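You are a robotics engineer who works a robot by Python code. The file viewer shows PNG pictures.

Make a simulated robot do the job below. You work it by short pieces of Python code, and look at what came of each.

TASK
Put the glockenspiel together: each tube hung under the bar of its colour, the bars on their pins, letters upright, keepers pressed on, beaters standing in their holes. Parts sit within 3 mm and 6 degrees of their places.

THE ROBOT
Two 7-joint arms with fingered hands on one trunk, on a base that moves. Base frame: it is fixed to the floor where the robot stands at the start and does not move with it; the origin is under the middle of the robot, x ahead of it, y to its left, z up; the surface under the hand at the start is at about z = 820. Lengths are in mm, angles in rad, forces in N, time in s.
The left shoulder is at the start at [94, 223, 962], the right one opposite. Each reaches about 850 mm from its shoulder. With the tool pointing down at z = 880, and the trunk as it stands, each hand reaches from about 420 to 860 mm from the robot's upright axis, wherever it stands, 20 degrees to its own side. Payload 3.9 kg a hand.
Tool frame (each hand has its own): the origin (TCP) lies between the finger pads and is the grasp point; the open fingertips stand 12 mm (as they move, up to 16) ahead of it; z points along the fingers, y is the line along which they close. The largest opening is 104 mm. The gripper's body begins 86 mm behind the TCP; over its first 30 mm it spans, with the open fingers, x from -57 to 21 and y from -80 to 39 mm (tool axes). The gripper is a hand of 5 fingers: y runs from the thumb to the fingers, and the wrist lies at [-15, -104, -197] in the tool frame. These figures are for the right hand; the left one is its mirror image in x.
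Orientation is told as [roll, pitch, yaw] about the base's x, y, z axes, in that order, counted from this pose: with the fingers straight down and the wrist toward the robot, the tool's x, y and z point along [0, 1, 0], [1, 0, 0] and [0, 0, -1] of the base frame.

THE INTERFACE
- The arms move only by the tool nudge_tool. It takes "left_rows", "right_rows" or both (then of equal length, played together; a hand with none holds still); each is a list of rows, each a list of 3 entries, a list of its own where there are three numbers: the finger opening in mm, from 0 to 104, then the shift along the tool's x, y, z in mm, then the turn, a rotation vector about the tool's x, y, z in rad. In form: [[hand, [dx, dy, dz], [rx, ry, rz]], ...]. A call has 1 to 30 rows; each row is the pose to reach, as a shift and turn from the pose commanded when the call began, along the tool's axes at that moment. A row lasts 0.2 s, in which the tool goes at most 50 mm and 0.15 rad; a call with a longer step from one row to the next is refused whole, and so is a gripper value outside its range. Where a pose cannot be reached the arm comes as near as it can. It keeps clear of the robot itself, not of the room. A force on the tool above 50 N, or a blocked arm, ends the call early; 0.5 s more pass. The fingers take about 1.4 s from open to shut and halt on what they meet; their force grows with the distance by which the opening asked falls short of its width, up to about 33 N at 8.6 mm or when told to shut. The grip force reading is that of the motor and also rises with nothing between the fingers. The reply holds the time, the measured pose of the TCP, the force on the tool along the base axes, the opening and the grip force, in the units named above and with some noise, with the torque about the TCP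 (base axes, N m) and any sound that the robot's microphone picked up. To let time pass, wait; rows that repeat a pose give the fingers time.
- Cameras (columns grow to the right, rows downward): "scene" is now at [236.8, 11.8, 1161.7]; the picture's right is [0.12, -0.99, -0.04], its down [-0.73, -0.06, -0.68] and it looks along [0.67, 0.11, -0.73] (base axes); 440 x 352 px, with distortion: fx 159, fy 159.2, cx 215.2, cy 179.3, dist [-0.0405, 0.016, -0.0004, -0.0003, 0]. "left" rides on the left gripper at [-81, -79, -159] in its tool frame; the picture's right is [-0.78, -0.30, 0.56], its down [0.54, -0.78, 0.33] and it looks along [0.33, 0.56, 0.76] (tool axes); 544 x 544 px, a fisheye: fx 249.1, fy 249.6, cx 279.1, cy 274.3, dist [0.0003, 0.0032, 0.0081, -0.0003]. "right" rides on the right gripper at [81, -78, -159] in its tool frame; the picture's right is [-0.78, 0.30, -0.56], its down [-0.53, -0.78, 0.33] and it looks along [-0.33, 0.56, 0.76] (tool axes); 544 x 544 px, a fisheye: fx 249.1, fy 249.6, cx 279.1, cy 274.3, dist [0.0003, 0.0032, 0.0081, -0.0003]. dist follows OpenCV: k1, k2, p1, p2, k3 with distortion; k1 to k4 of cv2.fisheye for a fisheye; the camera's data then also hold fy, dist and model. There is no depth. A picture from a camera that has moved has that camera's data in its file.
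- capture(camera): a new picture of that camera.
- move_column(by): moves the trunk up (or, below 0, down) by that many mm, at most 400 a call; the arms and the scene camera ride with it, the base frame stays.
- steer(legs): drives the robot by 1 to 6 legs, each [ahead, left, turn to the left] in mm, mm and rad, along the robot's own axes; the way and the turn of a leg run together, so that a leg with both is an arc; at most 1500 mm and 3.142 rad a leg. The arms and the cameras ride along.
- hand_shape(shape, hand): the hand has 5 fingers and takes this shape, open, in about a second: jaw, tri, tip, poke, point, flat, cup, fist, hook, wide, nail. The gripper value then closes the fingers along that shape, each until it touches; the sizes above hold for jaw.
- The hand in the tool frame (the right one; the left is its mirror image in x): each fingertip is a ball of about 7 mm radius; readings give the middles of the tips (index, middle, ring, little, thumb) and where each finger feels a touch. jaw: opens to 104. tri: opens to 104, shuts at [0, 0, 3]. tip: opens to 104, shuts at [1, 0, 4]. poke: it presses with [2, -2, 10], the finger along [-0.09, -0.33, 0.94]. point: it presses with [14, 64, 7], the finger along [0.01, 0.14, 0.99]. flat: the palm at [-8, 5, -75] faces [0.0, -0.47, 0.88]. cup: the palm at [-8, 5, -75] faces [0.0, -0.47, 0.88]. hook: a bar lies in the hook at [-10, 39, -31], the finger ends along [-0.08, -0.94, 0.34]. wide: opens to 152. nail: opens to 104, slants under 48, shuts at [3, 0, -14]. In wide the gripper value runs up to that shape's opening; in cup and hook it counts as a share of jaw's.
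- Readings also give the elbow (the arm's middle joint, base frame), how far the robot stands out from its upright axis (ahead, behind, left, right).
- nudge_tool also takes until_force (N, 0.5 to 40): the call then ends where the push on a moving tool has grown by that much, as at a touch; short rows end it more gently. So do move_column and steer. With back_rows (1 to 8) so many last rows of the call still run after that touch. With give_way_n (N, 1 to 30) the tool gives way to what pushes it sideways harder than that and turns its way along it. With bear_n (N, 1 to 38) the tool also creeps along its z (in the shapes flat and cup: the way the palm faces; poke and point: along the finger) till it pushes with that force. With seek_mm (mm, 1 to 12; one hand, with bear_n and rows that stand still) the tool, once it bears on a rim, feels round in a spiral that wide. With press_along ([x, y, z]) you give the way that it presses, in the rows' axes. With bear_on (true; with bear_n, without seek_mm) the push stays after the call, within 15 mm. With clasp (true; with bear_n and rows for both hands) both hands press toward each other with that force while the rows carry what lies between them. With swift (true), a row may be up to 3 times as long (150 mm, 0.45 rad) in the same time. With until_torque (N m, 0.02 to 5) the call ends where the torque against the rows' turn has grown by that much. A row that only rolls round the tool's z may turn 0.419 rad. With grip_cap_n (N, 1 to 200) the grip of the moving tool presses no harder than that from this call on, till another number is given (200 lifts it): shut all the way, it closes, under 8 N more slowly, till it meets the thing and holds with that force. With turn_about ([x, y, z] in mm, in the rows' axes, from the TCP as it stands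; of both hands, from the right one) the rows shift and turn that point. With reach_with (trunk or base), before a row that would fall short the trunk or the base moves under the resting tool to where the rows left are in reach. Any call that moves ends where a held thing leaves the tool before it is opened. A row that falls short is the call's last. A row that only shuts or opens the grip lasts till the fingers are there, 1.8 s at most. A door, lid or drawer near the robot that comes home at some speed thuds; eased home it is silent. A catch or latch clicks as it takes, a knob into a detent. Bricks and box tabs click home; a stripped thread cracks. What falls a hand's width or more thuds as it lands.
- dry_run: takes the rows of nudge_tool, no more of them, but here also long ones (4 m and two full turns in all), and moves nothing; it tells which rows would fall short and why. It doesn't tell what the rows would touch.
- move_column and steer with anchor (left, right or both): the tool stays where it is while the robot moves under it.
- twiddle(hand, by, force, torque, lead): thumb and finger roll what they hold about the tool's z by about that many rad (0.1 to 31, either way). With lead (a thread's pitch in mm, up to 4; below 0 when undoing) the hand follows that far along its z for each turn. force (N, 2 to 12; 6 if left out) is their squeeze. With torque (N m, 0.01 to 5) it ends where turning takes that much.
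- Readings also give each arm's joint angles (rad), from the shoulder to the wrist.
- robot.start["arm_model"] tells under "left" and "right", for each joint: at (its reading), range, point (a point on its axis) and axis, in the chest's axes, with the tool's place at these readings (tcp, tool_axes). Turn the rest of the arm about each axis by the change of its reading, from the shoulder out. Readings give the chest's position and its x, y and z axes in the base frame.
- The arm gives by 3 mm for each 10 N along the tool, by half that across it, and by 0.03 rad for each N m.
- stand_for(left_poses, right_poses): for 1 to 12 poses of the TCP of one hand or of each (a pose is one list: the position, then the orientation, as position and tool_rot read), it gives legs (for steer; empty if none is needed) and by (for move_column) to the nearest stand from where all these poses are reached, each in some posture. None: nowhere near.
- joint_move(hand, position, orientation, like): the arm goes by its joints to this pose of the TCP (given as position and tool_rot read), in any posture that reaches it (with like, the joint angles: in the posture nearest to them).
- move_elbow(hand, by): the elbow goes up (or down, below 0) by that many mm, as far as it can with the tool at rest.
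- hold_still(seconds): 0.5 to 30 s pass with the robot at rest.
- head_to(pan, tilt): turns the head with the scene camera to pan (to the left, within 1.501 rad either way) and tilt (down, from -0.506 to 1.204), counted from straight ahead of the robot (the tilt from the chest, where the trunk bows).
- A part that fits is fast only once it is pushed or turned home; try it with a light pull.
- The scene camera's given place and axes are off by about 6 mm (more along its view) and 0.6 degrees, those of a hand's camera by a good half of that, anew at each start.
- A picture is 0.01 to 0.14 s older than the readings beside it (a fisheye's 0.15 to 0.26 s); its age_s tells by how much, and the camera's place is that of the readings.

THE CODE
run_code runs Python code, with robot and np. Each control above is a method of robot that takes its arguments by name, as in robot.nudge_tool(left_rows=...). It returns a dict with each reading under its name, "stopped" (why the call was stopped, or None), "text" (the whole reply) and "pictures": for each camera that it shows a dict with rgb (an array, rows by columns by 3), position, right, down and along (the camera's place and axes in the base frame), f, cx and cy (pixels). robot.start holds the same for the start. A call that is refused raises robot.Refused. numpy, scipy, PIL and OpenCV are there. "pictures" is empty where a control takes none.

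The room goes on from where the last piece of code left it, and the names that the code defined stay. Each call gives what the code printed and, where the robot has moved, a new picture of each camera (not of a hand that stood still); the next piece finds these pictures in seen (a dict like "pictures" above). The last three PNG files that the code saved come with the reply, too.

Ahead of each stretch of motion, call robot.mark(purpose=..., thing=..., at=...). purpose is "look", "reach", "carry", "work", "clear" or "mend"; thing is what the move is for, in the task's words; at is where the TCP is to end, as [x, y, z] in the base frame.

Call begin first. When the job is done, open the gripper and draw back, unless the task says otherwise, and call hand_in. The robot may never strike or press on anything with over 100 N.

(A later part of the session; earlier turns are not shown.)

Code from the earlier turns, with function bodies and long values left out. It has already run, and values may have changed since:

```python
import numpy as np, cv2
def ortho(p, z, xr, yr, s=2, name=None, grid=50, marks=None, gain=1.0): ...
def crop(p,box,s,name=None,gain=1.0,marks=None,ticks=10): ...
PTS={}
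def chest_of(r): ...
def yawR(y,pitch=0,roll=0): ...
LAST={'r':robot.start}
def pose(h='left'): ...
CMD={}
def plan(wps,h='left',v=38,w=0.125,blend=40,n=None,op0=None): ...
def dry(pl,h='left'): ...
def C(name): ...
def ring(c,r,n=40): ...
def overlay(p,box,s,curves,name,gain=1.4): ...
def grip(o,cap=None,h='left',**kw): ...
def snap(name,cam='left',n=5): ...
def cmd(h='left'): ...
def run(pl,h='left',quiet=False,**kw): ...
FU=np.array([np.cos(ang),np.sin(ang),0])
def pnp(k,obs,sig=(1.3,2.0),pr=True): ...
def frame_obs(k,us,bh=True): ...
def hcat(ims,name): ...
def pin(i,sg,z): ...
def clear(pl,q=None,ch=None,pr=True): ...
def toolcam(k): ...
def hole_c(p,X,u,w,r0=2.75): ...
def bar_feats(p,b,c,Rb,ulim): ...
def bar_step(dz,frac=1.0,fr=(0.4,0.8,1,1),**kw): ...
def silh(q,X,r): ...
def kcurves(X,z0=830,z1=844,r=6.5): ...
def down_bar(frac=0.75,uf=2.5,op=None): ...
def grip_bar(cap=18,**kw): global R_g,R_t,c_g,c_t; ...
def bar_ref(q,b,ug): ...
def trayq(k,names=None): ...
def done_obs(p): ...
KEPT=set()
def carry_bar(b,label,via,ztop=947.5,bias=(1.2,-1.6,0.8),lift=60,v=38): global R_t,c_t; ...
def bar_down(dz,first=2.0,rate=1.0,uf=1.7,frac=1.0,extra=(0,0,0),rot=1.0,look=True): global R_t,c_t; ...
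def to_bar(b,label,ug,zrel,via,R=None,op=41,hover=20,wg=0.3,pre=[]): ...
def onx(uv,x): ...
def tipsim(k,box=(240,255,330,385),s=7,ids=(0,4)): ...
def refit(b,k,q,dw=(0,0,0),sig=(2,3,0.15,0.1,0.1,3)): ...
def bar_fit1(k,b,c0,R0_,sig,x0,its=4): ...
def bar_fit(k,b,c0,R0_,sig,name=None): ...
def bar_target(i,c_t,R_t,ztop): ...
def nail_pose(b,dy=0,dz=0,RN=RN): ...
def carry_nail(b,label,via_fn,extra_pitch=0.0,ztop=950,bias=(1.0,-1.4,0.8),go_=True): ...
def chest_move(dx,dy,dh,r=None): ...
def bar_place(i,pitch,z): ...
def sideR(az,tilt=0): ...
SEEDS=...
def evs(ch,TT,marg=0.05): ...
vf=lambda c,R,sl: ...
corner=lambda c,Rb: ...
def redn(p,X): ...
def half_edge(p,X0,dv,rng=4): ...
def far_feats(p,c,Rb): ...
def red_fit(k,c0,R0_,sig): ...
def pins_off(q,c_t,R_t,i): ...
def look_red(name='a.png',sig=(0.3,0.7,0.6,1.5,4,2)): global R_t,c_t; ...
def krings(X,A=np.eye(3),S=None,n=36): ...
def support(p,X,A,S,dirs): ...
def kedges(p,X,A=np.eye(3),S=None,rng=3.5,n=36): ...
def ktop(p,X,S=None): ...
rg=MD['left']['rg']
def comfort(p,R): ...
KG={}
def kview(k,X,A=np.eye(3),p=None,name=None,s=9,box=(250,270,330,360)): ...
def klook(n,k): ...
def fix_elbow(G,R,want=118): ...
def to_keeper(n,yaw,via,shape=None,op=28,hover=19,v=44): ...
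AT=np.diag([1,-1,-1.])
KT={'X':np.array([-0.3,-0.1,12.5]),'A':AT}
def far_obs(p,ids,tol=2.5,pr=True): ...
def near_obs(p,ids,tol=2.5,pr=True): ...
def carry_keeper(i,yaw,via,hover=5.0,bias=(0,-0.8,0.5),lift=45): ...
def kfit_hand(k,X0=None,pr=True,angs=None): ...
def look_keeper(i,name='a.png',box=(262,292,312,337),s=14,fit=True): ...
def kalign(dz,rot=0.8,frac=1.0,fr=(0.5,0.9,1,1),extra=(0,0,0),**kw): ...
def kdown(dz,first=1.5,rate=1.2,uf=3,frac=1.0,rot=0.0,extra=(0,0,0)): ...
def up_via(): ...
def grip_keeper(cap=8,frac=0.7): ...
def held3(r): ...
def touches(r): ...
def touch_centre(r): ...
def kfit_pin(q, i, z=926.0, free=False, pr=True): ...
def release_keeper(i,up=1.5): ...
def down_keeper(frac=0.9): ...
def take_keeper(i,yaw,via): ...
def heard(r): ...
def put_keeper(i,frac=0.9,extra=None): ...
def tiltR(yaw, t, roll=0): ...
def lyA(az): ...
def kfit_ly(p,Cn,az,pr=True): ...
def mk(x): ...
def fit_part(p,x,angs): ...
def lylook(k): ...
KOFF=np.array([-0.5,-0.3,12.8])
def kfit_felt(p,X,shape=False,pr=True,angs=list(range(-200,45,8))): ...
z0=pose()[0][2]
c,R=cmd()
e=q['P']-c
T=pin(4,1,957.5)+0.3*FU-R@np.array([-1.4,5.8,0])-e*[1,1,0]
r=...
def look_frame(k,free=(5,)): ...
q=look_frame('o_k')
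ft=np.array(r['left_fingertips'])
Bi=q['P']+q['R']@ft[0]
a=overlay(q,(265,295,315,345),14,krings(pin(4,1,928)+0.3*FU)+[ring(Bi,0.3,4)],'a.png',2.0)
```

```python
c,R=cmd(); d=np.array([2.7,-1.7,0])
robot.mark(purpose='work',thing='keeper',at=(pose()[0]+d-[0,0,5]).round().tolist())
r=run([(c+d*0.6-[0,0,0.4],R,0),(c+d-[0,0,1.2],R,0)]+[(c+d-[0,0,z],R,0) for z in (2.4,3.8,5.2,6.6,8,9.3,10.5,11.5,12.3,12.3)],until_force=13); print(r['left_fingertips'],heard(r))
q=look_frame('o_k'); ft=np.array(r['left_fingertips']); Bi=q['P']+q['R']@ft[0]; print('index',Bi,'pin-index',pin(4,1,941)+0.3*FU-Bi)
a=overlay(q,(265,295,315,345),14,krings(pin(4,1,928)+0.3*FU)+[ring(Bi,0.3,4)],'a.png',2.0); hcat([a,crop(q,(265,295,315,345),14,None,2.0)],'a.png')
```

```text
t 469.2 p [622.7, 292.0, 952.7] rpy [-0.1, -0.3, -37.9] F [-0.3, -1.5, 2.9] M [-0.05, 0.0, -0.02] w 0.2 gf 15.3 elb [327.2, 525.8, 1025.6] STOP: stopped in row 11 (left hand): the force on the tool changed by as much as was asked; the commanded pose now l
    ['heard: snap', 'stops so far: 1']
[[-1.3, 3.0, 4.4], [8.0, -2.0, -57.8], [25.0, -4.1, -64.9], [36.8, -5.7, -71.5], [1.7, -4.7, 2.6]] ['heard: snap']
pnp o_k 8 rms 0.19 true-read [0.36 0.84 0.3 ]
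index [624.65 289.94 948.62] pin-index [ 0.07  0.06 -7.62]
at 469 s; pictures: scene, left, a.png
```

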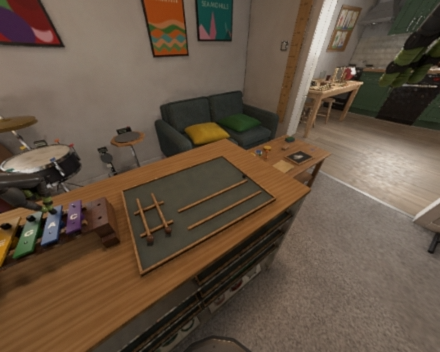

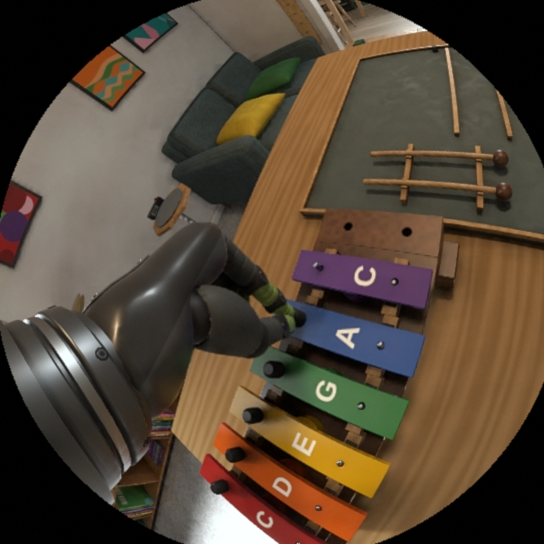

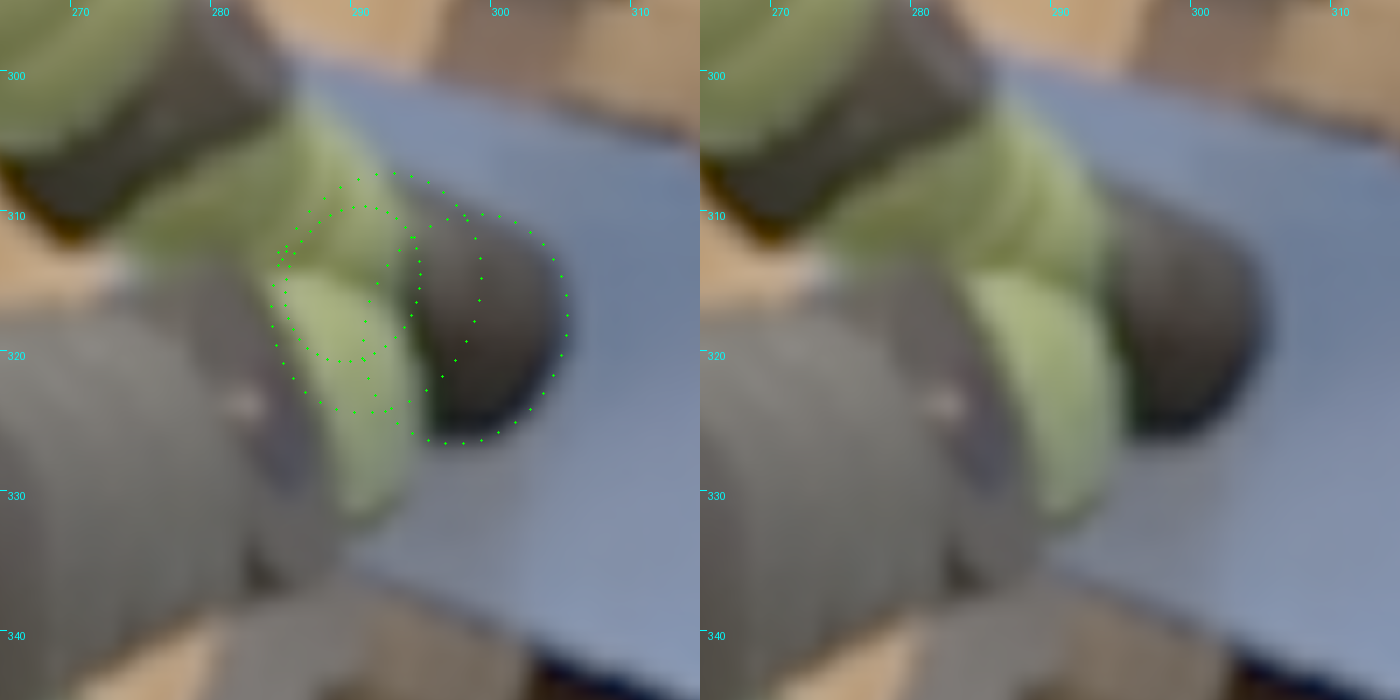

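```python
KEPT.add(4)
ch=chest_of(LAST['r'])
for y in (-20,-12,-5,7):
    R=yawR(y); print('k4',y,comfort(PTS['k4']-R@KOFF,R),evs(ch,{'k':(PTS['k4']-R@KOFF,R)}))
for az in (-45,-60,-75,-90):
    for tl in (0,15):
        R=sideR(az,tl); print(az,tl,R[:,2].round(2),[comfort(PTS[n]+[0,0,z],R) for n in ('bh1','bh2') for z in (125,100)])
for y in (-83,):
    for t in (0,-15):
        print('pick',t,[comfort(PTS['head'+s]+70*np.array([.9925,.122,0])+[0,0,5],tiltR(y,t)) for s in 'LR'])
print(SEEDS, rg); print(LAST['r']['text'])
```

```text
k4 -20  m0.13 c223 {}
k4 -12 X m0.02 c247 {'k': 5}
k4 -5 X m0.09 c232 {'k': 16}
k4 7 X m0.10 c232 {'k': 37}
-45 0 [ 0.71 -0.71  0.  ] ['X m0.00 c196', ' m0.00 c142', 'X m0.00 c157', 'X m0.00 c170']
-45 15 [ 0.68 -0.68 -0.26] ['X m0.00 c299', 'X m0.00 c283', 'X m0.00 c313', 'X m0.00 c288']
-60 0 [ 0.5  -0.87  0.  ] [' m0.00 c167', ' m0.03 c149', 'X m0.00 c197', 'X m0.00 c189']
-60 15 [ 0.48 -0.84 -0.26] [' m0.10 c275', ' m0.09 c240', 'X m0.00 c303', 'X m0.00 c266']
-75 0 [ 0.26 -0.97  0.  ] [' m0.28 c143', ' m0.29 c137', ' m0.08 c191', ' m0.09 c188']
-75 15 [ 0.25 -0.93 -0.26] [' m0.27 c232', ' m0.27 c203', ' m0.07 c271', ' m0.07 c245']
-90 0 [ 0. -1.  0.] [' m0.42 c105', ' m0.34 c101', ' m0.28 c192', ' m0.30 c182']
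-90 15 [ 0.   -0.97 -0.26] [' m0.49 c145', ' m0.39 c137', ' m0.27 c185', ' m0.27 c179']
pick 0 [' m0.47 c111', ' m0.54 c116']
pick -15 [' m0.28 c115', ' m0.36 c118']
[array([ 2.1,  1.4, -1.6,  1.3,  2.1, -1.6, -0.9]), array([ 1.8,  0.4, -1.7,  1. ,  1.1, -1.2,  1.2]), array([ 1.2,  1.4, -0.8,  1.3,  2.1, -1.6, -0.9]), array([ 1.8,  1.5, -1.3,  2. ,  0.5, -0.3,  0. ]), array([ 2.4,  1.3, -2.1,  1. ,  2.2, -1.7, -1.2])] [[-1.15  2.97]
 [-0.4   2.57]
 [-2.57  2.57]
 [ 0.03  2.51]
 [-2.86  2.86]
 [-2.01  2.01]
 [-3.    3.  ]]
clock: 469.2
left_position: [622.7, 292.0, 952.7]
left_tool_rot: [-0.002, -0.006, -0.662]
left_force: [-0.3, -1.5, 2.9]
left_moment: [-0.05, 0.0, -0.02]
left_grip_width: 0.2
left_grip_force: 15.3
left_shape: tip
left_fingertips: [[-1.3, 3.0, 4.4], [8.0, -2.0, -57.8], [25.0, -4.1, -64.9], [36.8, -5.7, -71.5], [1.7, -4.7, 2.6]]
left_joint angles: [2.201, 1.805, -1.595, 1.925, 1.606, -1.349, 0.023]
left_elbow: [327.2, 525.8, 1025.6]
right_position: [252.6, -306.8, 1242.0]
right_tool_rot: [0.0, 0.004, -0.555]
right_force: [-1.1, -1.1, 0.8]
right_moment: [0.04, 0.0, 0.01]
right_grip_width: 103.7
right_grip_force: 0.1
right_shape: jaw
right_fingertips: [[6.2, 58.2, 3.2], [-10.9, 59.5, 4.3], [-27.9, 58.9, -0.2], [-42.8, 56.6, -18.5], [-0.1, -59.4, 2.1]]
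right_joint angles: [2.545, 0.75, -1.222, 1.679, -1.389, 2.009, -2.152]
right_elbow: [-4.2, -420.6, 1234.8]
left joints allow a turn about the tool's z of: [1.745, -1.396]
trunk travel left (down, up): [-173.0, 218.0]
robot x, y, heading: [29.3, 62.7, -0.552]
stands out: [463.0, 425.0, 600.0, 508.0]
chest position: [45.5, 56.9, 1055.0]
chest axes: [[0.8379, -0.5188, -0.1698], [0.5263, 0.8503, -0.0007], [0.1447, -0.0888, 0.9855]]
head pan, tilt: [0.129, 0.524]
heard: snap
stops so far: 1
stopped in row 11 (left hand): the force on the tool changed by as much as was asked; the commanded pose now lies on the row's line, as far along as the tool got
at 469 s; pictures: none, as the robot has not moved
```

```python
AT0=AT.copy(); print(AT0)
TL=12; R=tiltR(-8,TL); Rt=R.T@yawR(-8); AT=Rt@AT0; KOFF=np.array([-0.6,-0.3,3.6])+R.T@np.array([0,0,-9.4]); print(KOFF,AT[:,2])
G=PTS['k4']-R@KOFF; KG.update(n='k4',R=R,G=G,op=22); KG.pop('e',None)
print(comfort(G,R),[comfort(pin(5,1,940),tiltR(y,TL)) for y in (-20,-30,-40)])
CMD['left']=(pose()[0],cmd()[1]); c,R0=cmd()
pl=plan([(c+[0,-2,22],R0,6),(np.array([625,120,982.]),tiltR(-30,4),22),(G+[0,6,62],R,22),(G+[0,0,21],R,22)],blend=25,v=44,w=0.135)+[(G+[0,0,20],R,22)]*3
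print(len(pl)); cl,e,_=clear(pl+[(G,R,22)]); d=dry(pl+[(G,R,22)])
if cl>105 and 'every row' in d['text']:
    robot.mark(purpose='reach',thing='keeper',at=G.round().tolist()); r=run(pl); print(r['left_fingertips'])
    t=klook('k4','kh_k4')
    def site(k,name='b.png'):
        p=C(k); p2=dict(p); p2['position']=p['position']+[0,0,0.8]; P,R=pose(); ft=np.array(LAST['r']['left_fingertips']); B=P+[0,0,0.8]+ft[[0,4]]@R.T; print('balls',B)
        ortho(p2,837.5,(580,660),(-390,-320),s=11,name=name,gain=1.8,grid=10,marks=list(B))
    site('kh_k4')
```

```text
[[ 1.  0.  0.]
 [ 0. -1.  0.]
 [ 0.  0. -1.]]
[ 1.35 -0.3  12.79] [-0.21  0.   -0.98]
 m0.28 c194 [' m0.53 c141', ' m0.60 c139', ' m0.68 c137']
21
elbow clearance (142, array([ 395.,  486., 1064.]), array([624., 174., 980.])) min z 1028 ik err 0.0 end q [1.77, -0.12, -1.73, 0.67, 1.12, -1.12, 1.43] [ 439.    8. 1054.]
dry: every row is in reach
left fingertips at the last pose, as now bent (base frame): [[627.0, -353.0, 836.0], [626.0, -330.0, 895.0], [626.0, -312.0, 898.0], [626.0, -299.0, 901.0], [620.0, -349.0, 836.0]]
t 474.3 p [625.1, -350.3, 860.0] rpy [-11.7, -0.1, -8.1] F [0.5, -0.4, 0.6] M [-0.02, 0.01, -0.01] w 23.1 gf 0.2 elb [449.4, 12.5, 1062.2] 
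    ['left_mean force: [-0.06, -0.03, -0.03]', 'stops so far: 1']
[[0.6, 17.2, 3.9], [9.1, -3.2, -46.7], [24.6, -6.3, -54.7], [36.1, -8.5, -62.2], [-0.3, -18.7, 3.0]]
[ 622.9  -353.55  829.8 ] score 0.58
keeper in tool [ 2.82 -1.75 31.07] true-read [0.   1.55 0.  ] read-cmd [ 1.72  0.42 -2.6 ]
balls [[ 642.1  -352.94  856.88]
 [ 606.46 -348.55  857.9 ]]
at 474 s; pictures: scene, left, a.png, b.png
```

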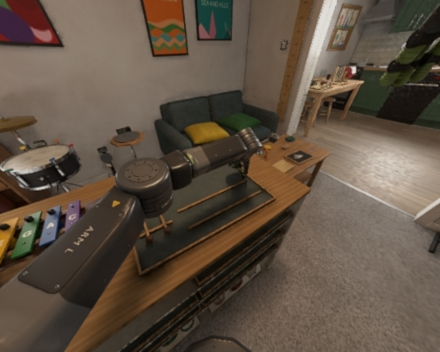

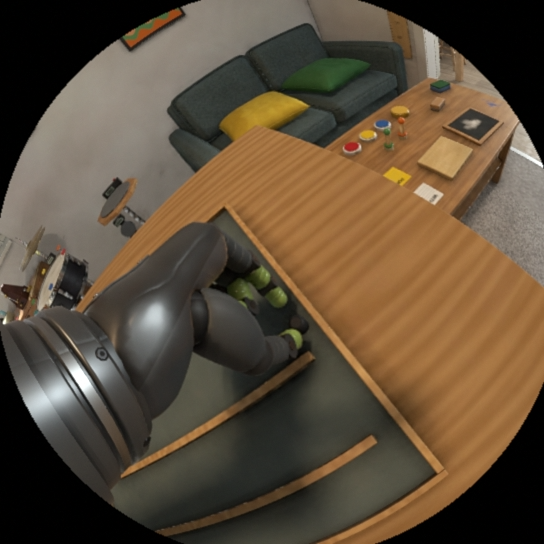

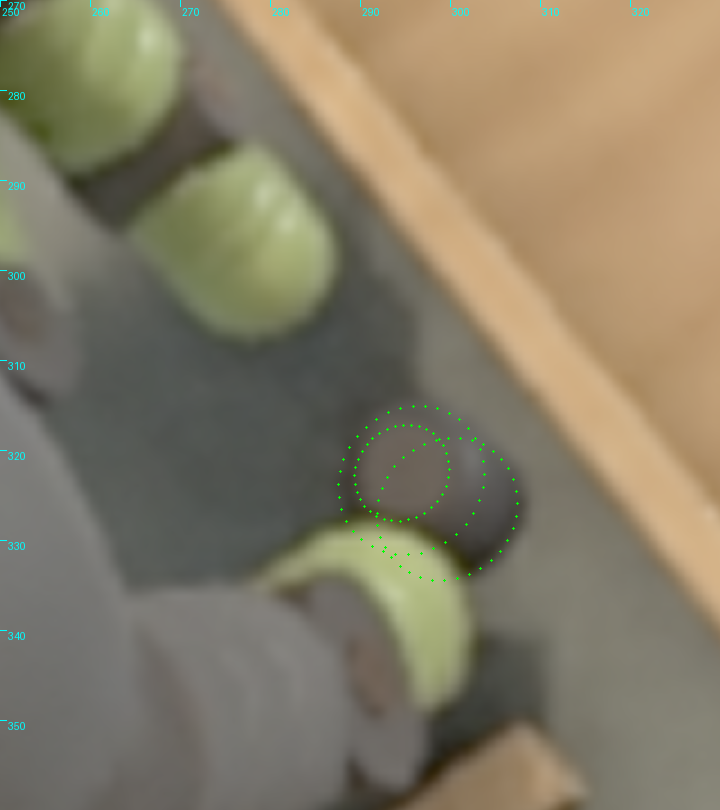

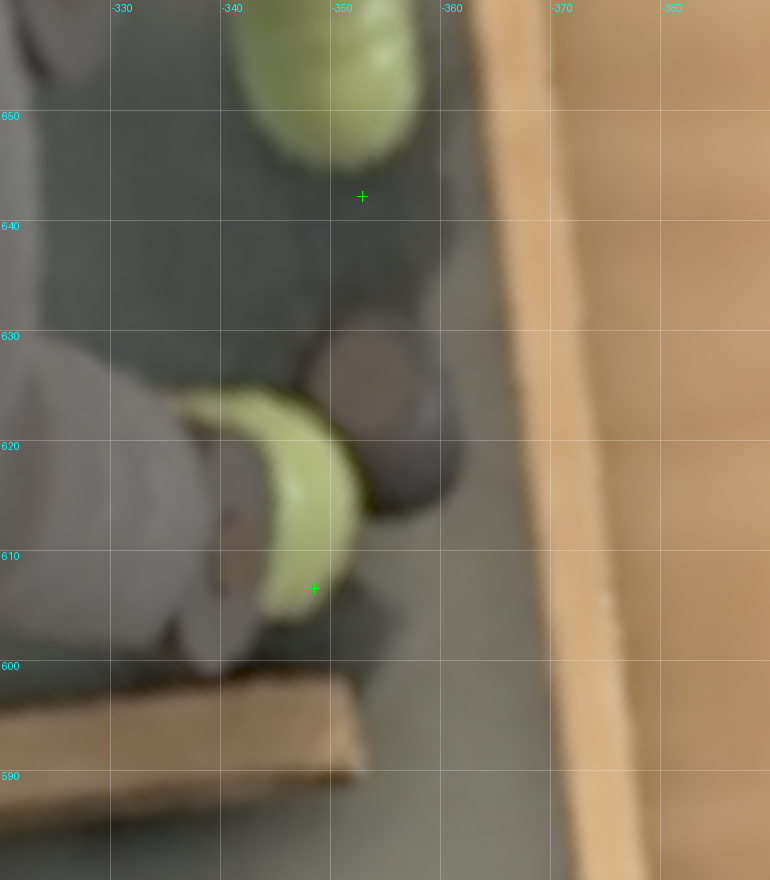

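```python
c,R=cmd(); dd=R@(KG['t']-KOFF); print(dd); d=np.array([dd[0]+0.7,dd[1]*0.85,dd[2]+5.0])
r=run([(c+d*[min(1,1.7*f),min(1,1.7*f),f],R,o) for f,o in ((0.22,22),(0.52,20),(0.8,18),(0.95,18),(1,18),(1,18),(1,18))],until_force=2.0,grip_cap_n=10)
t=klook('k4','kd_k4'); print(R@(t-KOFF)); site('kd_k4')
```

```text
[ -1.76  -2.14 -18.18]
t 475.9 p [624.6, -351.4, 847.2] rpy [-11.7, 0.1, -8.1] F [0.0, 0.2, 1.0] M [0.0, 0.02, -0.01] w 17.5 gf 0.0 elb [447.2, 10.9, 1052.9] 
    ['left_mean force: [-0.22, 0.32, 0.1]', 'stops so far: 1']
[ 625.85 -354.4   829.8 ] score 0.47
keeper in tool [ 0.95  1.68 18.39] true-read [-2.95  2.4   0.  ] read-cmd [ 2.28  1.14 -2.21]
[ 1.74 -1.82 -5.39]
balls [[ 639.67 -354.75  844.25]
 [ 607.09 -350.22  845.63]]
at 476 s; pictures: scene, left, a.png, b.png
```

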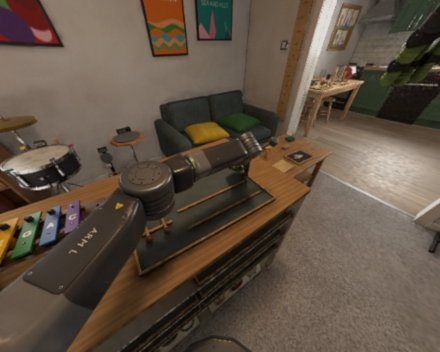

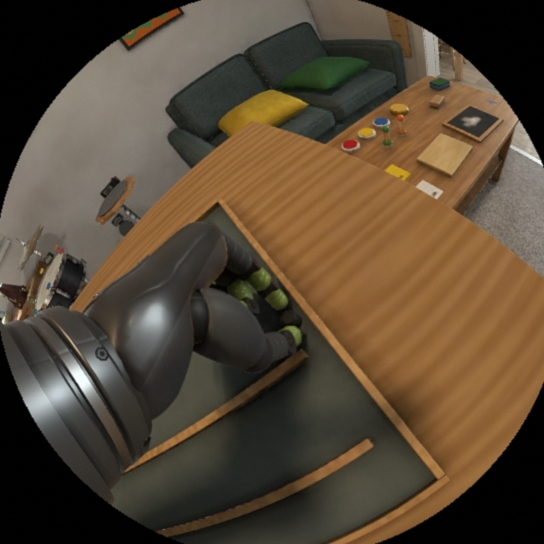

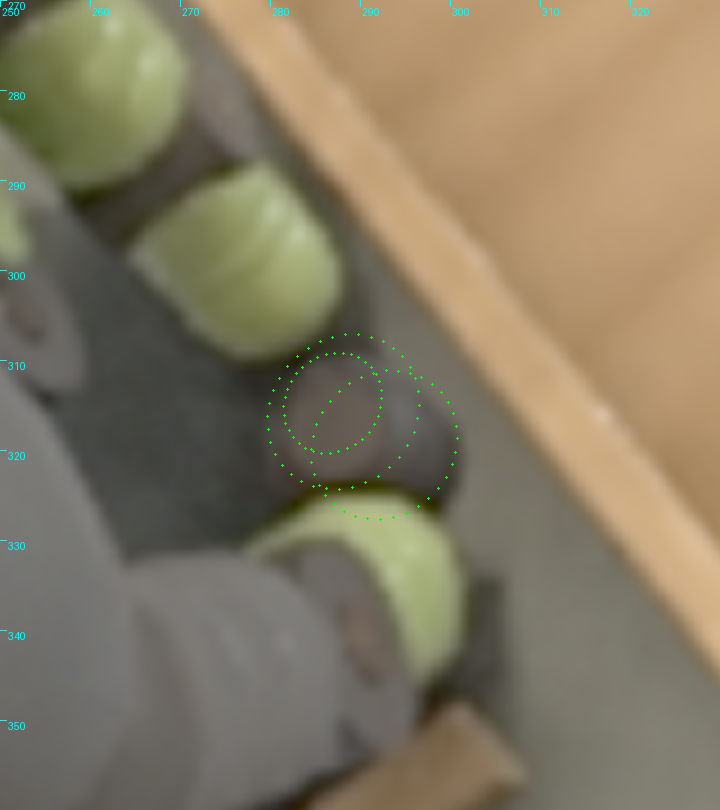

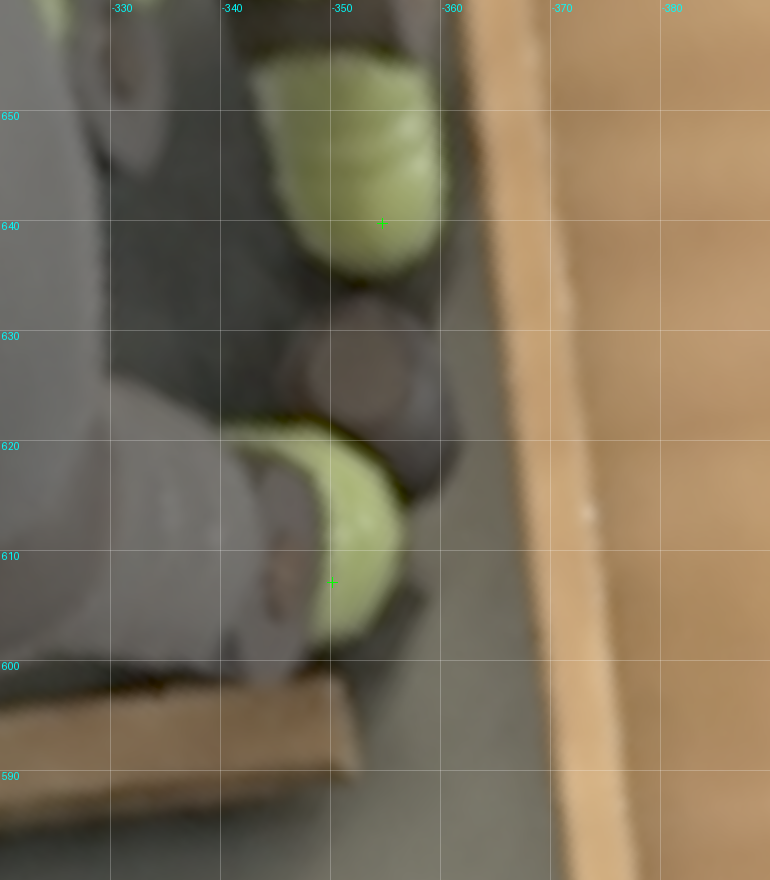

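```python
c,R=cmd(); d=np.array([0.6,-0.8,-5.3])
r=run([(c+d*[min(1,1.7*f),min(1,1.7*f),f],R,18) for f in (0.3,0.65,0.9,1,1)],until_force=2.0,grip_cap_n=10)
snap('kd_k4'); site('kd_k4','c.png')
if not r['stopped']:
    r=grip(0,10); print(r['left_fingertips']); snap('kg_k4',n=8); hcat([kview('kg_k4',KOFF,AT),crop(toolcam('kg_k4'),(250,270,330,360),9,None,2.0)],'b.png')
```

```text
t 477.1 p [624.2, -352.3, 841.4] rpy [-11.7, 0.1, -8.1] F [-0.6, 0.7, 0.7] M [0.02, 0.0, 0.02] w 17.5 gf 0.0 elb [441.8, 8.2, 1052.8] 
    ['stops so far: 1']
balls [[ 639.27 -355.65  838.45]
 [ 606.69 -351.12  839.83]]
t 478.3 p [624.3, -352.4, 841.4] rpy [-11.7, 0.1, -8.1] F [0.5, 0.6, 1.4] M [0.0, 0.02, 0.0] w 11.5 gf 9.8 elb [441.8, 8.2, 1052.8] 
    ['left_mean force: [-0.05, 0.0, 0.59]', 'left_touch: [[-1.6, 5.3, 4.3], -, -, -, [-0.9, -9.1, 4.6]]', 'stops so far: 1']
[[-1.0, 9.8, 4.4], [9.4, -4.4, -51.9], [25.4, -7.7, -59.4], [36.2, -7.0, -66.2], [0.2, -12.9, 2.3]]
at 478 s; pictures: scene, left, c.png, t.png, b.png
```

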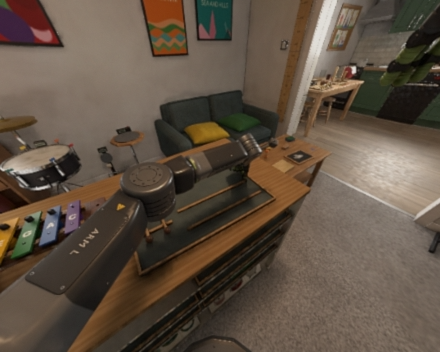

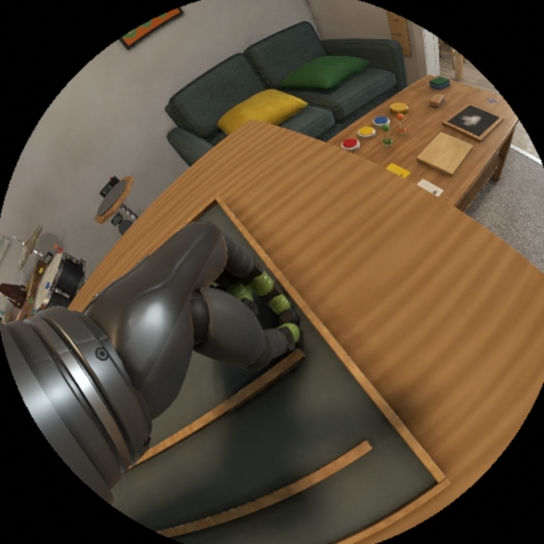

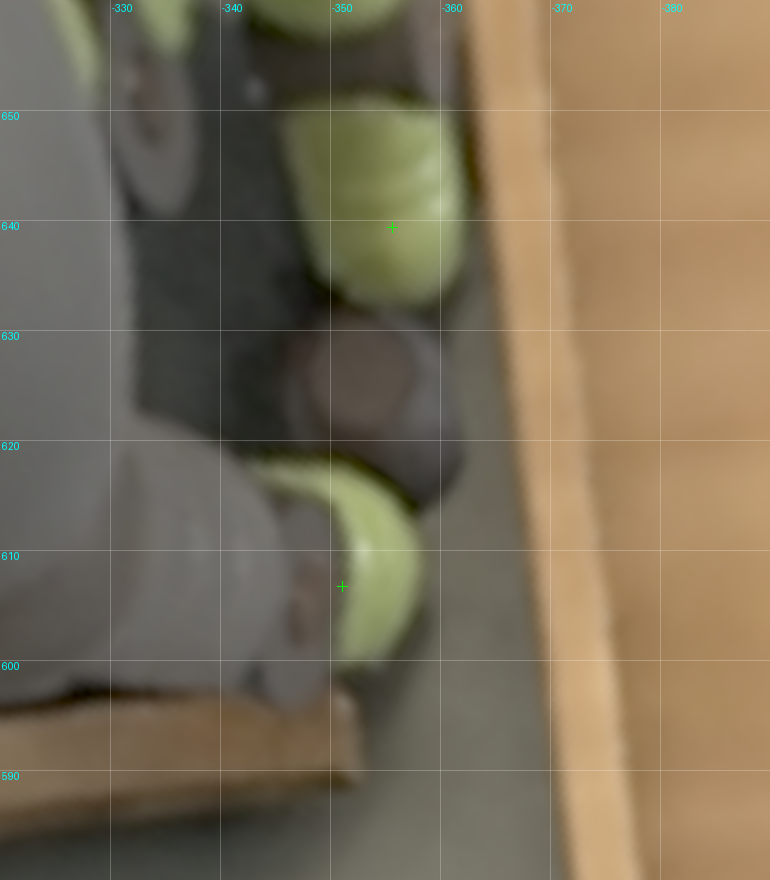

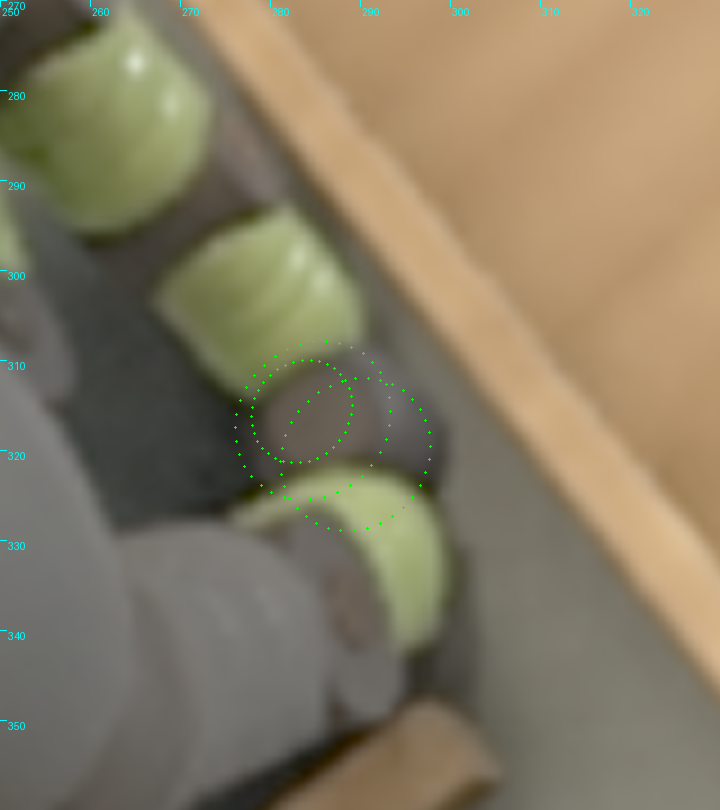

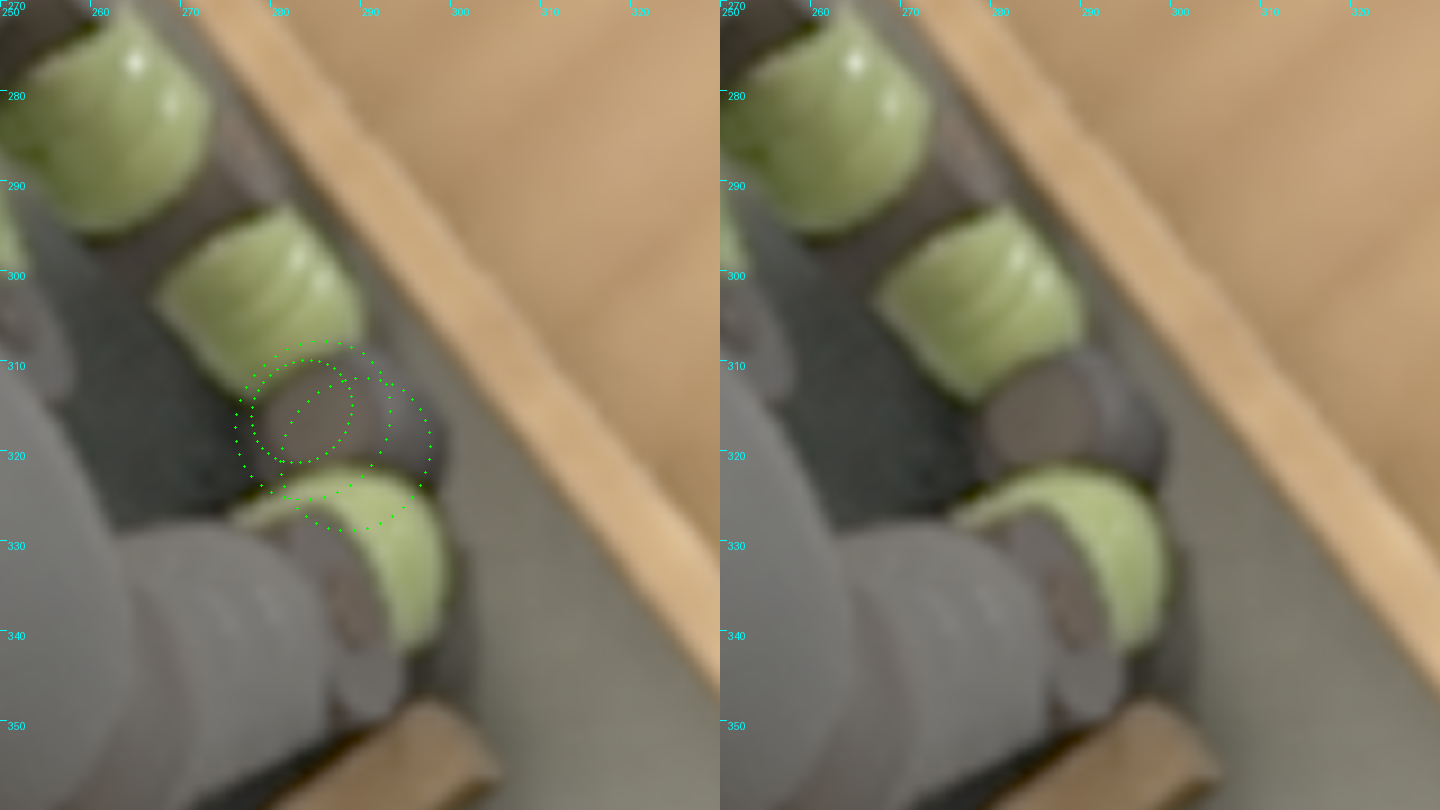

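```python
KT.update(X=np.array([0.4,-1.6,12.5]),A=AT,z=12.5); KT['X0']=KT['X'].copy()
CMD['left']=(pose()[0],cmd()[1]); c,R0=cmd(); R=tiltR(-30,TL); Pt=pin(5,1,941)+0.4*FU-R@KT['X']+[0,0.2,0]; KG['i']=5
keep=CMD['left']; pl=[(c+[0,0,5],R0,0)]; CMD['left']=pl[0][:2]
pl+=plan([(c+[0,4,45],R0,0),(np.array([628,60,975.]),tiltR(-24,TL),0),(Pt*[1,1,0]+[0,0,980],R,0),(Pt+[0,0,1],R,0)],blend=22,v=44,w=0.135)+[(Pt,R,0)]*3; CMD['left']=keep
print(len(pl)); cl,e,_=clear(pl+[(Pt-[0,0,16],R,0)]); d=dry(pl+[(Pt-[0,0,16],R,0)])
def look_keeper(i,name='a.png',box=(262,292,312,337),s=14,fit=True):
    k='o_k'; q=look_frame(k,[j for j in range(6) if j not in KEPT and j!=i])
    if fit: kfit_hand(k,KT.get('X0'))
    F=q['P']+q['R']@KT['X']; d=pin(i,1,937)+0.3*FU-F; ax=q['R']@KT['A'][:,2]; KG.update(q=q,off=d,ax=ax); print('pin-foot',d,'lean',np.degrees(ax[:2]),'true-cmd',q['P']-cmd()[0])
    a=overlay(q,box,s,[q['P']+x@q['R'].T for x in krings(KT['X'],KT['A'])]+[ring(pin(i,1,935.3)+0.3*FU,2,12),ring(pin(i,1,926)+0.3*FU,2.75,12)],name,2.0)
    hcat([a,crop(q,box,s,None,2.0)],name); return q
if cl>105 and 'every row' in d['text']:
    robot.mark(purpose='carry',thing='keeper',at=(Pt-[0,0,13]).round().tolist()); r=run(pl); print(r['left_fingertips'])
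    if not r['stopped']: q=look_keeper(5)
```

```text
21
elbow clearance (138, array([ 338.,  520., 1037.]), array([631., 244., 937.])) min z 1037 ik err 0.0 end q [2.05, 1.74, -1.58, 1.9, 1.67, -1.2, 0.26] [ 338.  520. 1037.]
dry: every row is in reach
left fingertips at the last pose, as now bent (base frame): [[638.0, 238.0, 935.0], [636.0, 263.0, 988.0], [642.0, 280.0, 993.0], [648.0, 290.0, 996.0], [618.0, 250.0, 937.0]]
t 483.4 p [630.3, 242.5, 954.9] rpy [-11.8, 0.2, -29.7] F [1.1, -0.3, 0.4] M [0.01, -0.02, 0.01] w 8.9 gf 4.6 elb [342.6, 516.0, 1044.0] 
    ['left_mean force: [0.1, -0.05, 0.14]', 'left_touch: [[-2.0, 6.1, 5.0], -, -, -, [-2.6, -8.0, 4.0]]', 'stops so far: 1']
[[-1.9, 11.0, 4.5], [9.2, -2.8, -55.9], [24.5, -4.4, -63.9], [36.5, -5.9, -70.2], [-0.1, -13.0, 3.2]]
pnp o_k 6 rms 0.18 true-read [0.6  1.82 0.49]
keeper foot [-1.09 -1.37 12.5 ] tilt [0.3  0.39] n 23 24 cost 10.4
pin-foot [ 0.35  1.27 -6.38] lean [ 0.11 -0.81] true-cmd [ 0.08 -0.16  2.08]
at 483 s; pictures: scene, left, a.png
```

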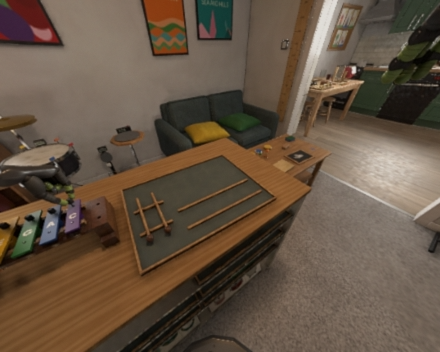

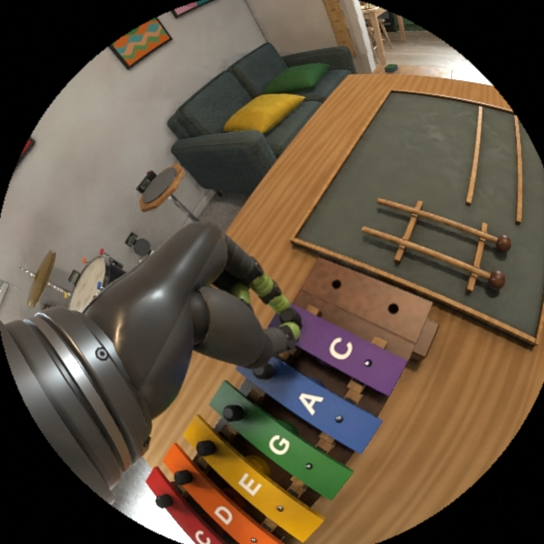

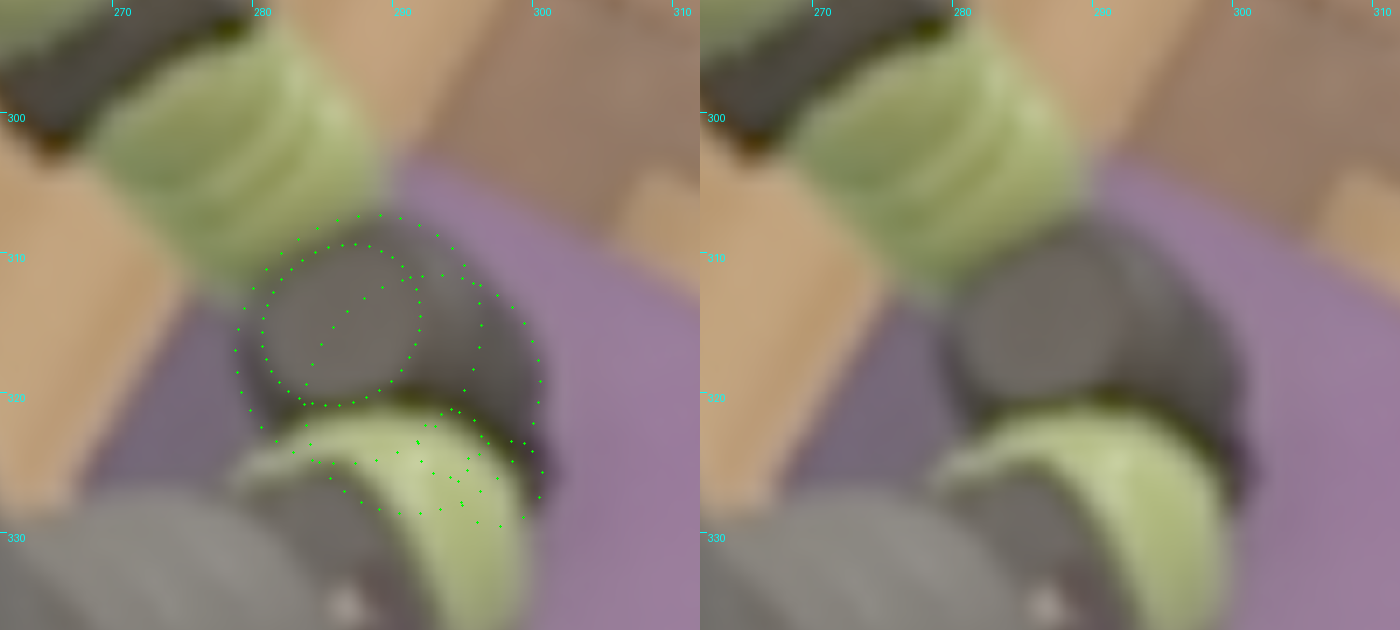

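```python
KT['X0']=KT['X'].copy()
r=kalign(4.6,rot=0,frac=1.0,extra=(-0.2,0,0),fr=(0.4,0.8,1,1,1),until_force=1.5); q=look_keeper(5)
```

```text
t 484.6 p [630.2, 244.1, 951.3] rpy [-11.8, 0.2, -29.7] F [-1.0, 0.0, 0.2] M [0.0, -0.02, 0.0] w 8.9 gf 4.7 elb [341.9, 522.1, 1037.5] 
    ['left_mean force: [0.02, -0.25, -0.14]', 'left_touch: [[-2.5, 6.6, 5.0], -, -, -, [-2.0, -8.2, 4.3]]', 'stops so far: 1']
pnp o_k 6 rms 0.23 true-read [-0.63  1.24 -0.11]
keeper foot [-1.14 -1.1  12.5 ] tilt [-1.04  0.92] n 23 24 cost 11.9
pin-foot [ 1.47  0.44 -2.19] lean [-1.27 -0.57] true-cmd [-1.4  -0.4   2.48]
at 485 s; pictures: scene, left, a.png
```

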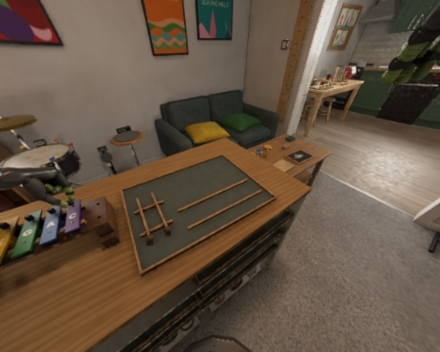

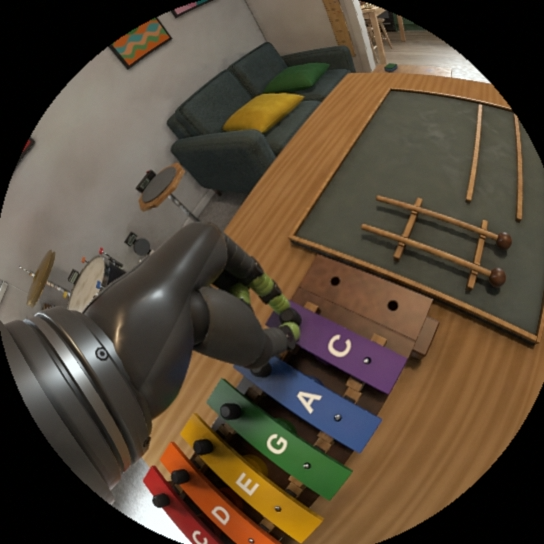

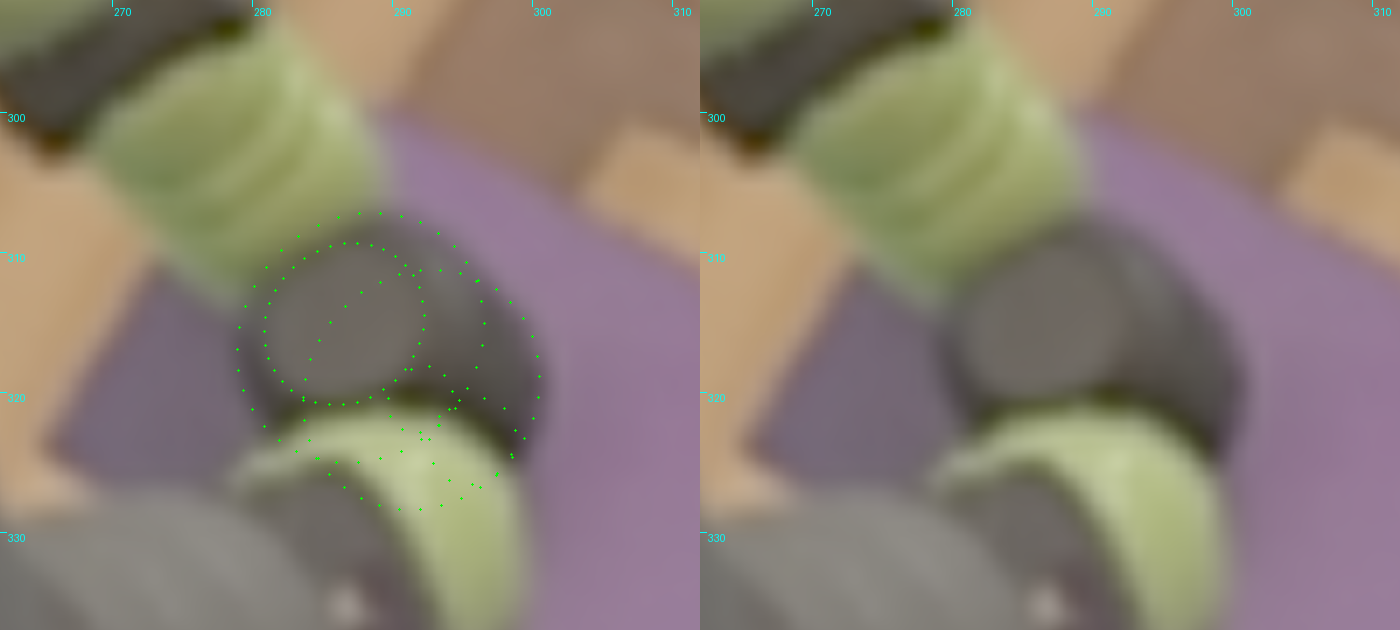

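```python
r=kdown(2.2+8.0,first=0.9,rate=1.2,frac=0.5,uf=2.8); print(r['left_fingertips'],heard(r)); q=look_keeper(5)
```

```text
t 487.0 p [630.1, 245.8, 940.7] rpy [-11.8, 0.2, -29.7] F [0.4, -0.5, 0.2] M [-0.04, 0.02, -0.01] w 8.8 gf 4.5 elb [338.9, 521.6, 1041.1] 
    ['left_touch: [[-2.6, 6.8, 5.8], -, -, -, [-2.4, -7.7, 4.8]]', 'stops so far: 1']
[[-1.9, 11.0, 4.5], [9.2, -2.8, -55.9], [24.5, -4.4, -63.9], [36.5, -5.9, -70.2], [-0.1, -13.0, 3.2]] []
pnp o_k 6 rms 0.24 true-read [0.57 0.46 0.71]
keeper foot [-1.29 -1.87 12.5 ] tilt [1.79 0.2 ] n 23 23 cost 10.0
pin-foot [ 1.1  -0.73  7.55] lean [ 1.48 -1.3 ] true-cmd [-1.03  0.29  2.9 ]
at 487 s; pictures: scene, left, a.png
```

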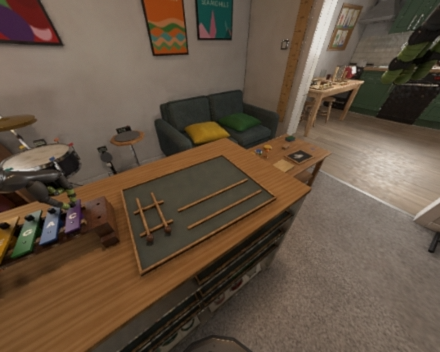

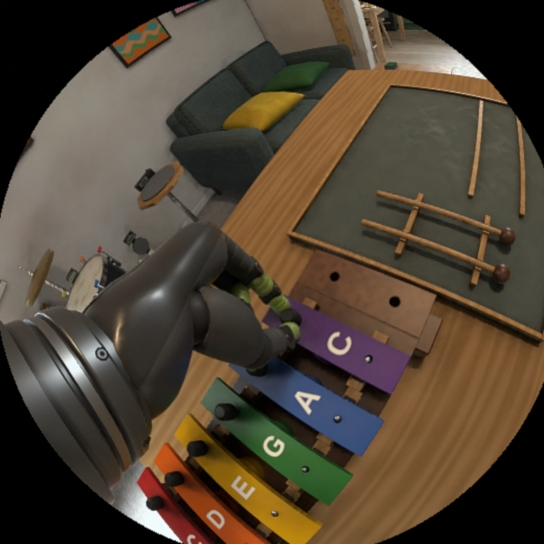

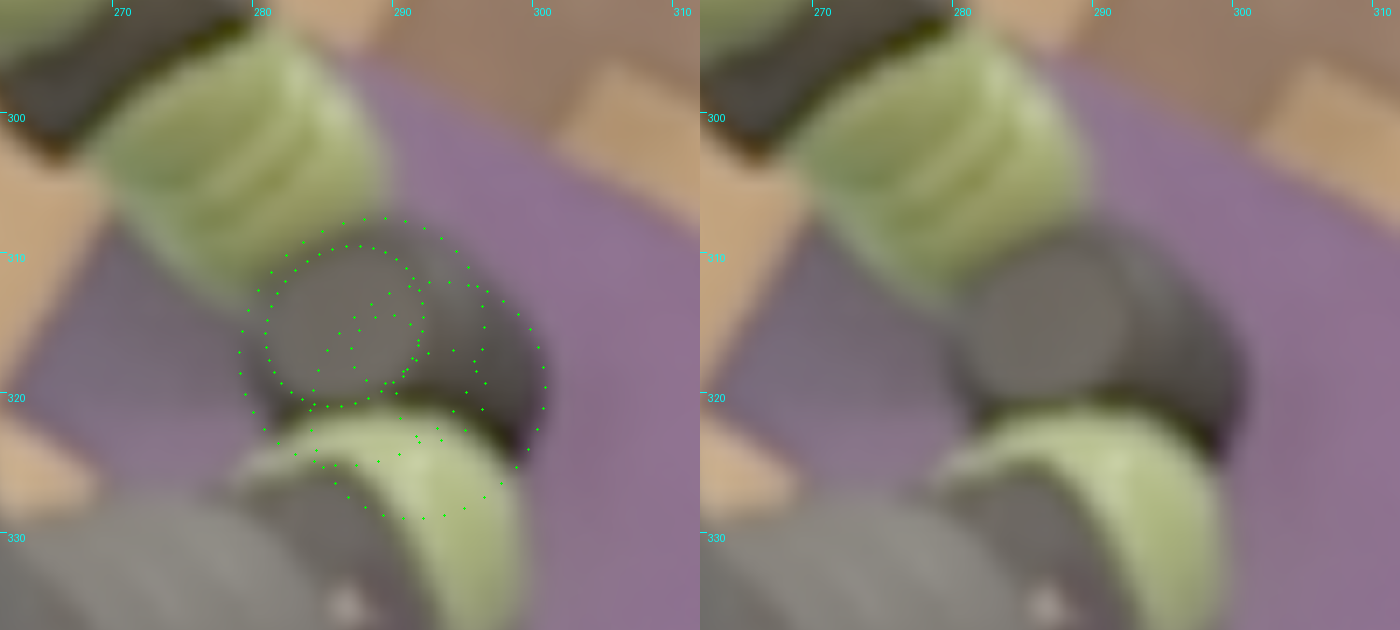

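```python
c,R=cmd(); e=q['P']-c
T=pin(5,1,951.8)+0.3*FU-R@np.array([-1.3,3.2,4.4])-e
robot.mark(purpose='work',thing='keeper',at=(T+e-[0,0,4]).round().tolist())
r=run([(c,R,17),(c+[0,0,1],R,20),(c+[0,0,7],R,20),((c+T)/2*[1,1,0]+[0,0,T[2]-0.5],R,17),(T+[0,0,1.5],R,7),(T+[0,0,0.5],R,0),(T,R,0),(T,R,0),(T,R,0)],grip_cap_n=15); print(r['left_fingertips'])
def look_press(i):
    q=look_frame('o_k',[]); ft=np.array(LAST['r']['left_fingertips']); Bi=q['P']+q['R']@ft[0]; d=pin(i,1,941)+0.3*FU-Bi; print('index',Bi,'pin-index',d)
    a=overlay(q,(265,295,315,345),14,krings(pin(i,1,928)+0.3*FU)+[ring(Bi,0.3,4)],'a.png',2.0); hcat([a,crop(q,(265,295,315,345),14,None,2.0)],'a.png'); return q,d
q,d=look_press(5)
```

```text
t 490.2 p [626.5, 245.8, 954.1] rpy [-11.8, 0.2, -29.7] F [0.3, 0.1, 0.6] M [-0.01, 0.01, 0.0] w 0.2 gf 14.9 elb [338.3, 520.0, 1037.7] 
    ['left_mean force: [-0.47, 0.13, 0.03]', 'stops so far: 1']
[[-1.5, 4.5, 4.3], [8.2, -2.8, -51.4], [25.1, -6.8, -57.0], [35.7, -7.6, -65.1], [0.8, -4.1, 2.2]]
pnp o_k 7 rms 0.22 true-read [0.32 0.55 0.75]
index [629.57 242.1  950.93] pin-index [-1.34  1.05 -9.93]
at 490 s; pictures: scene, left, a.png
```

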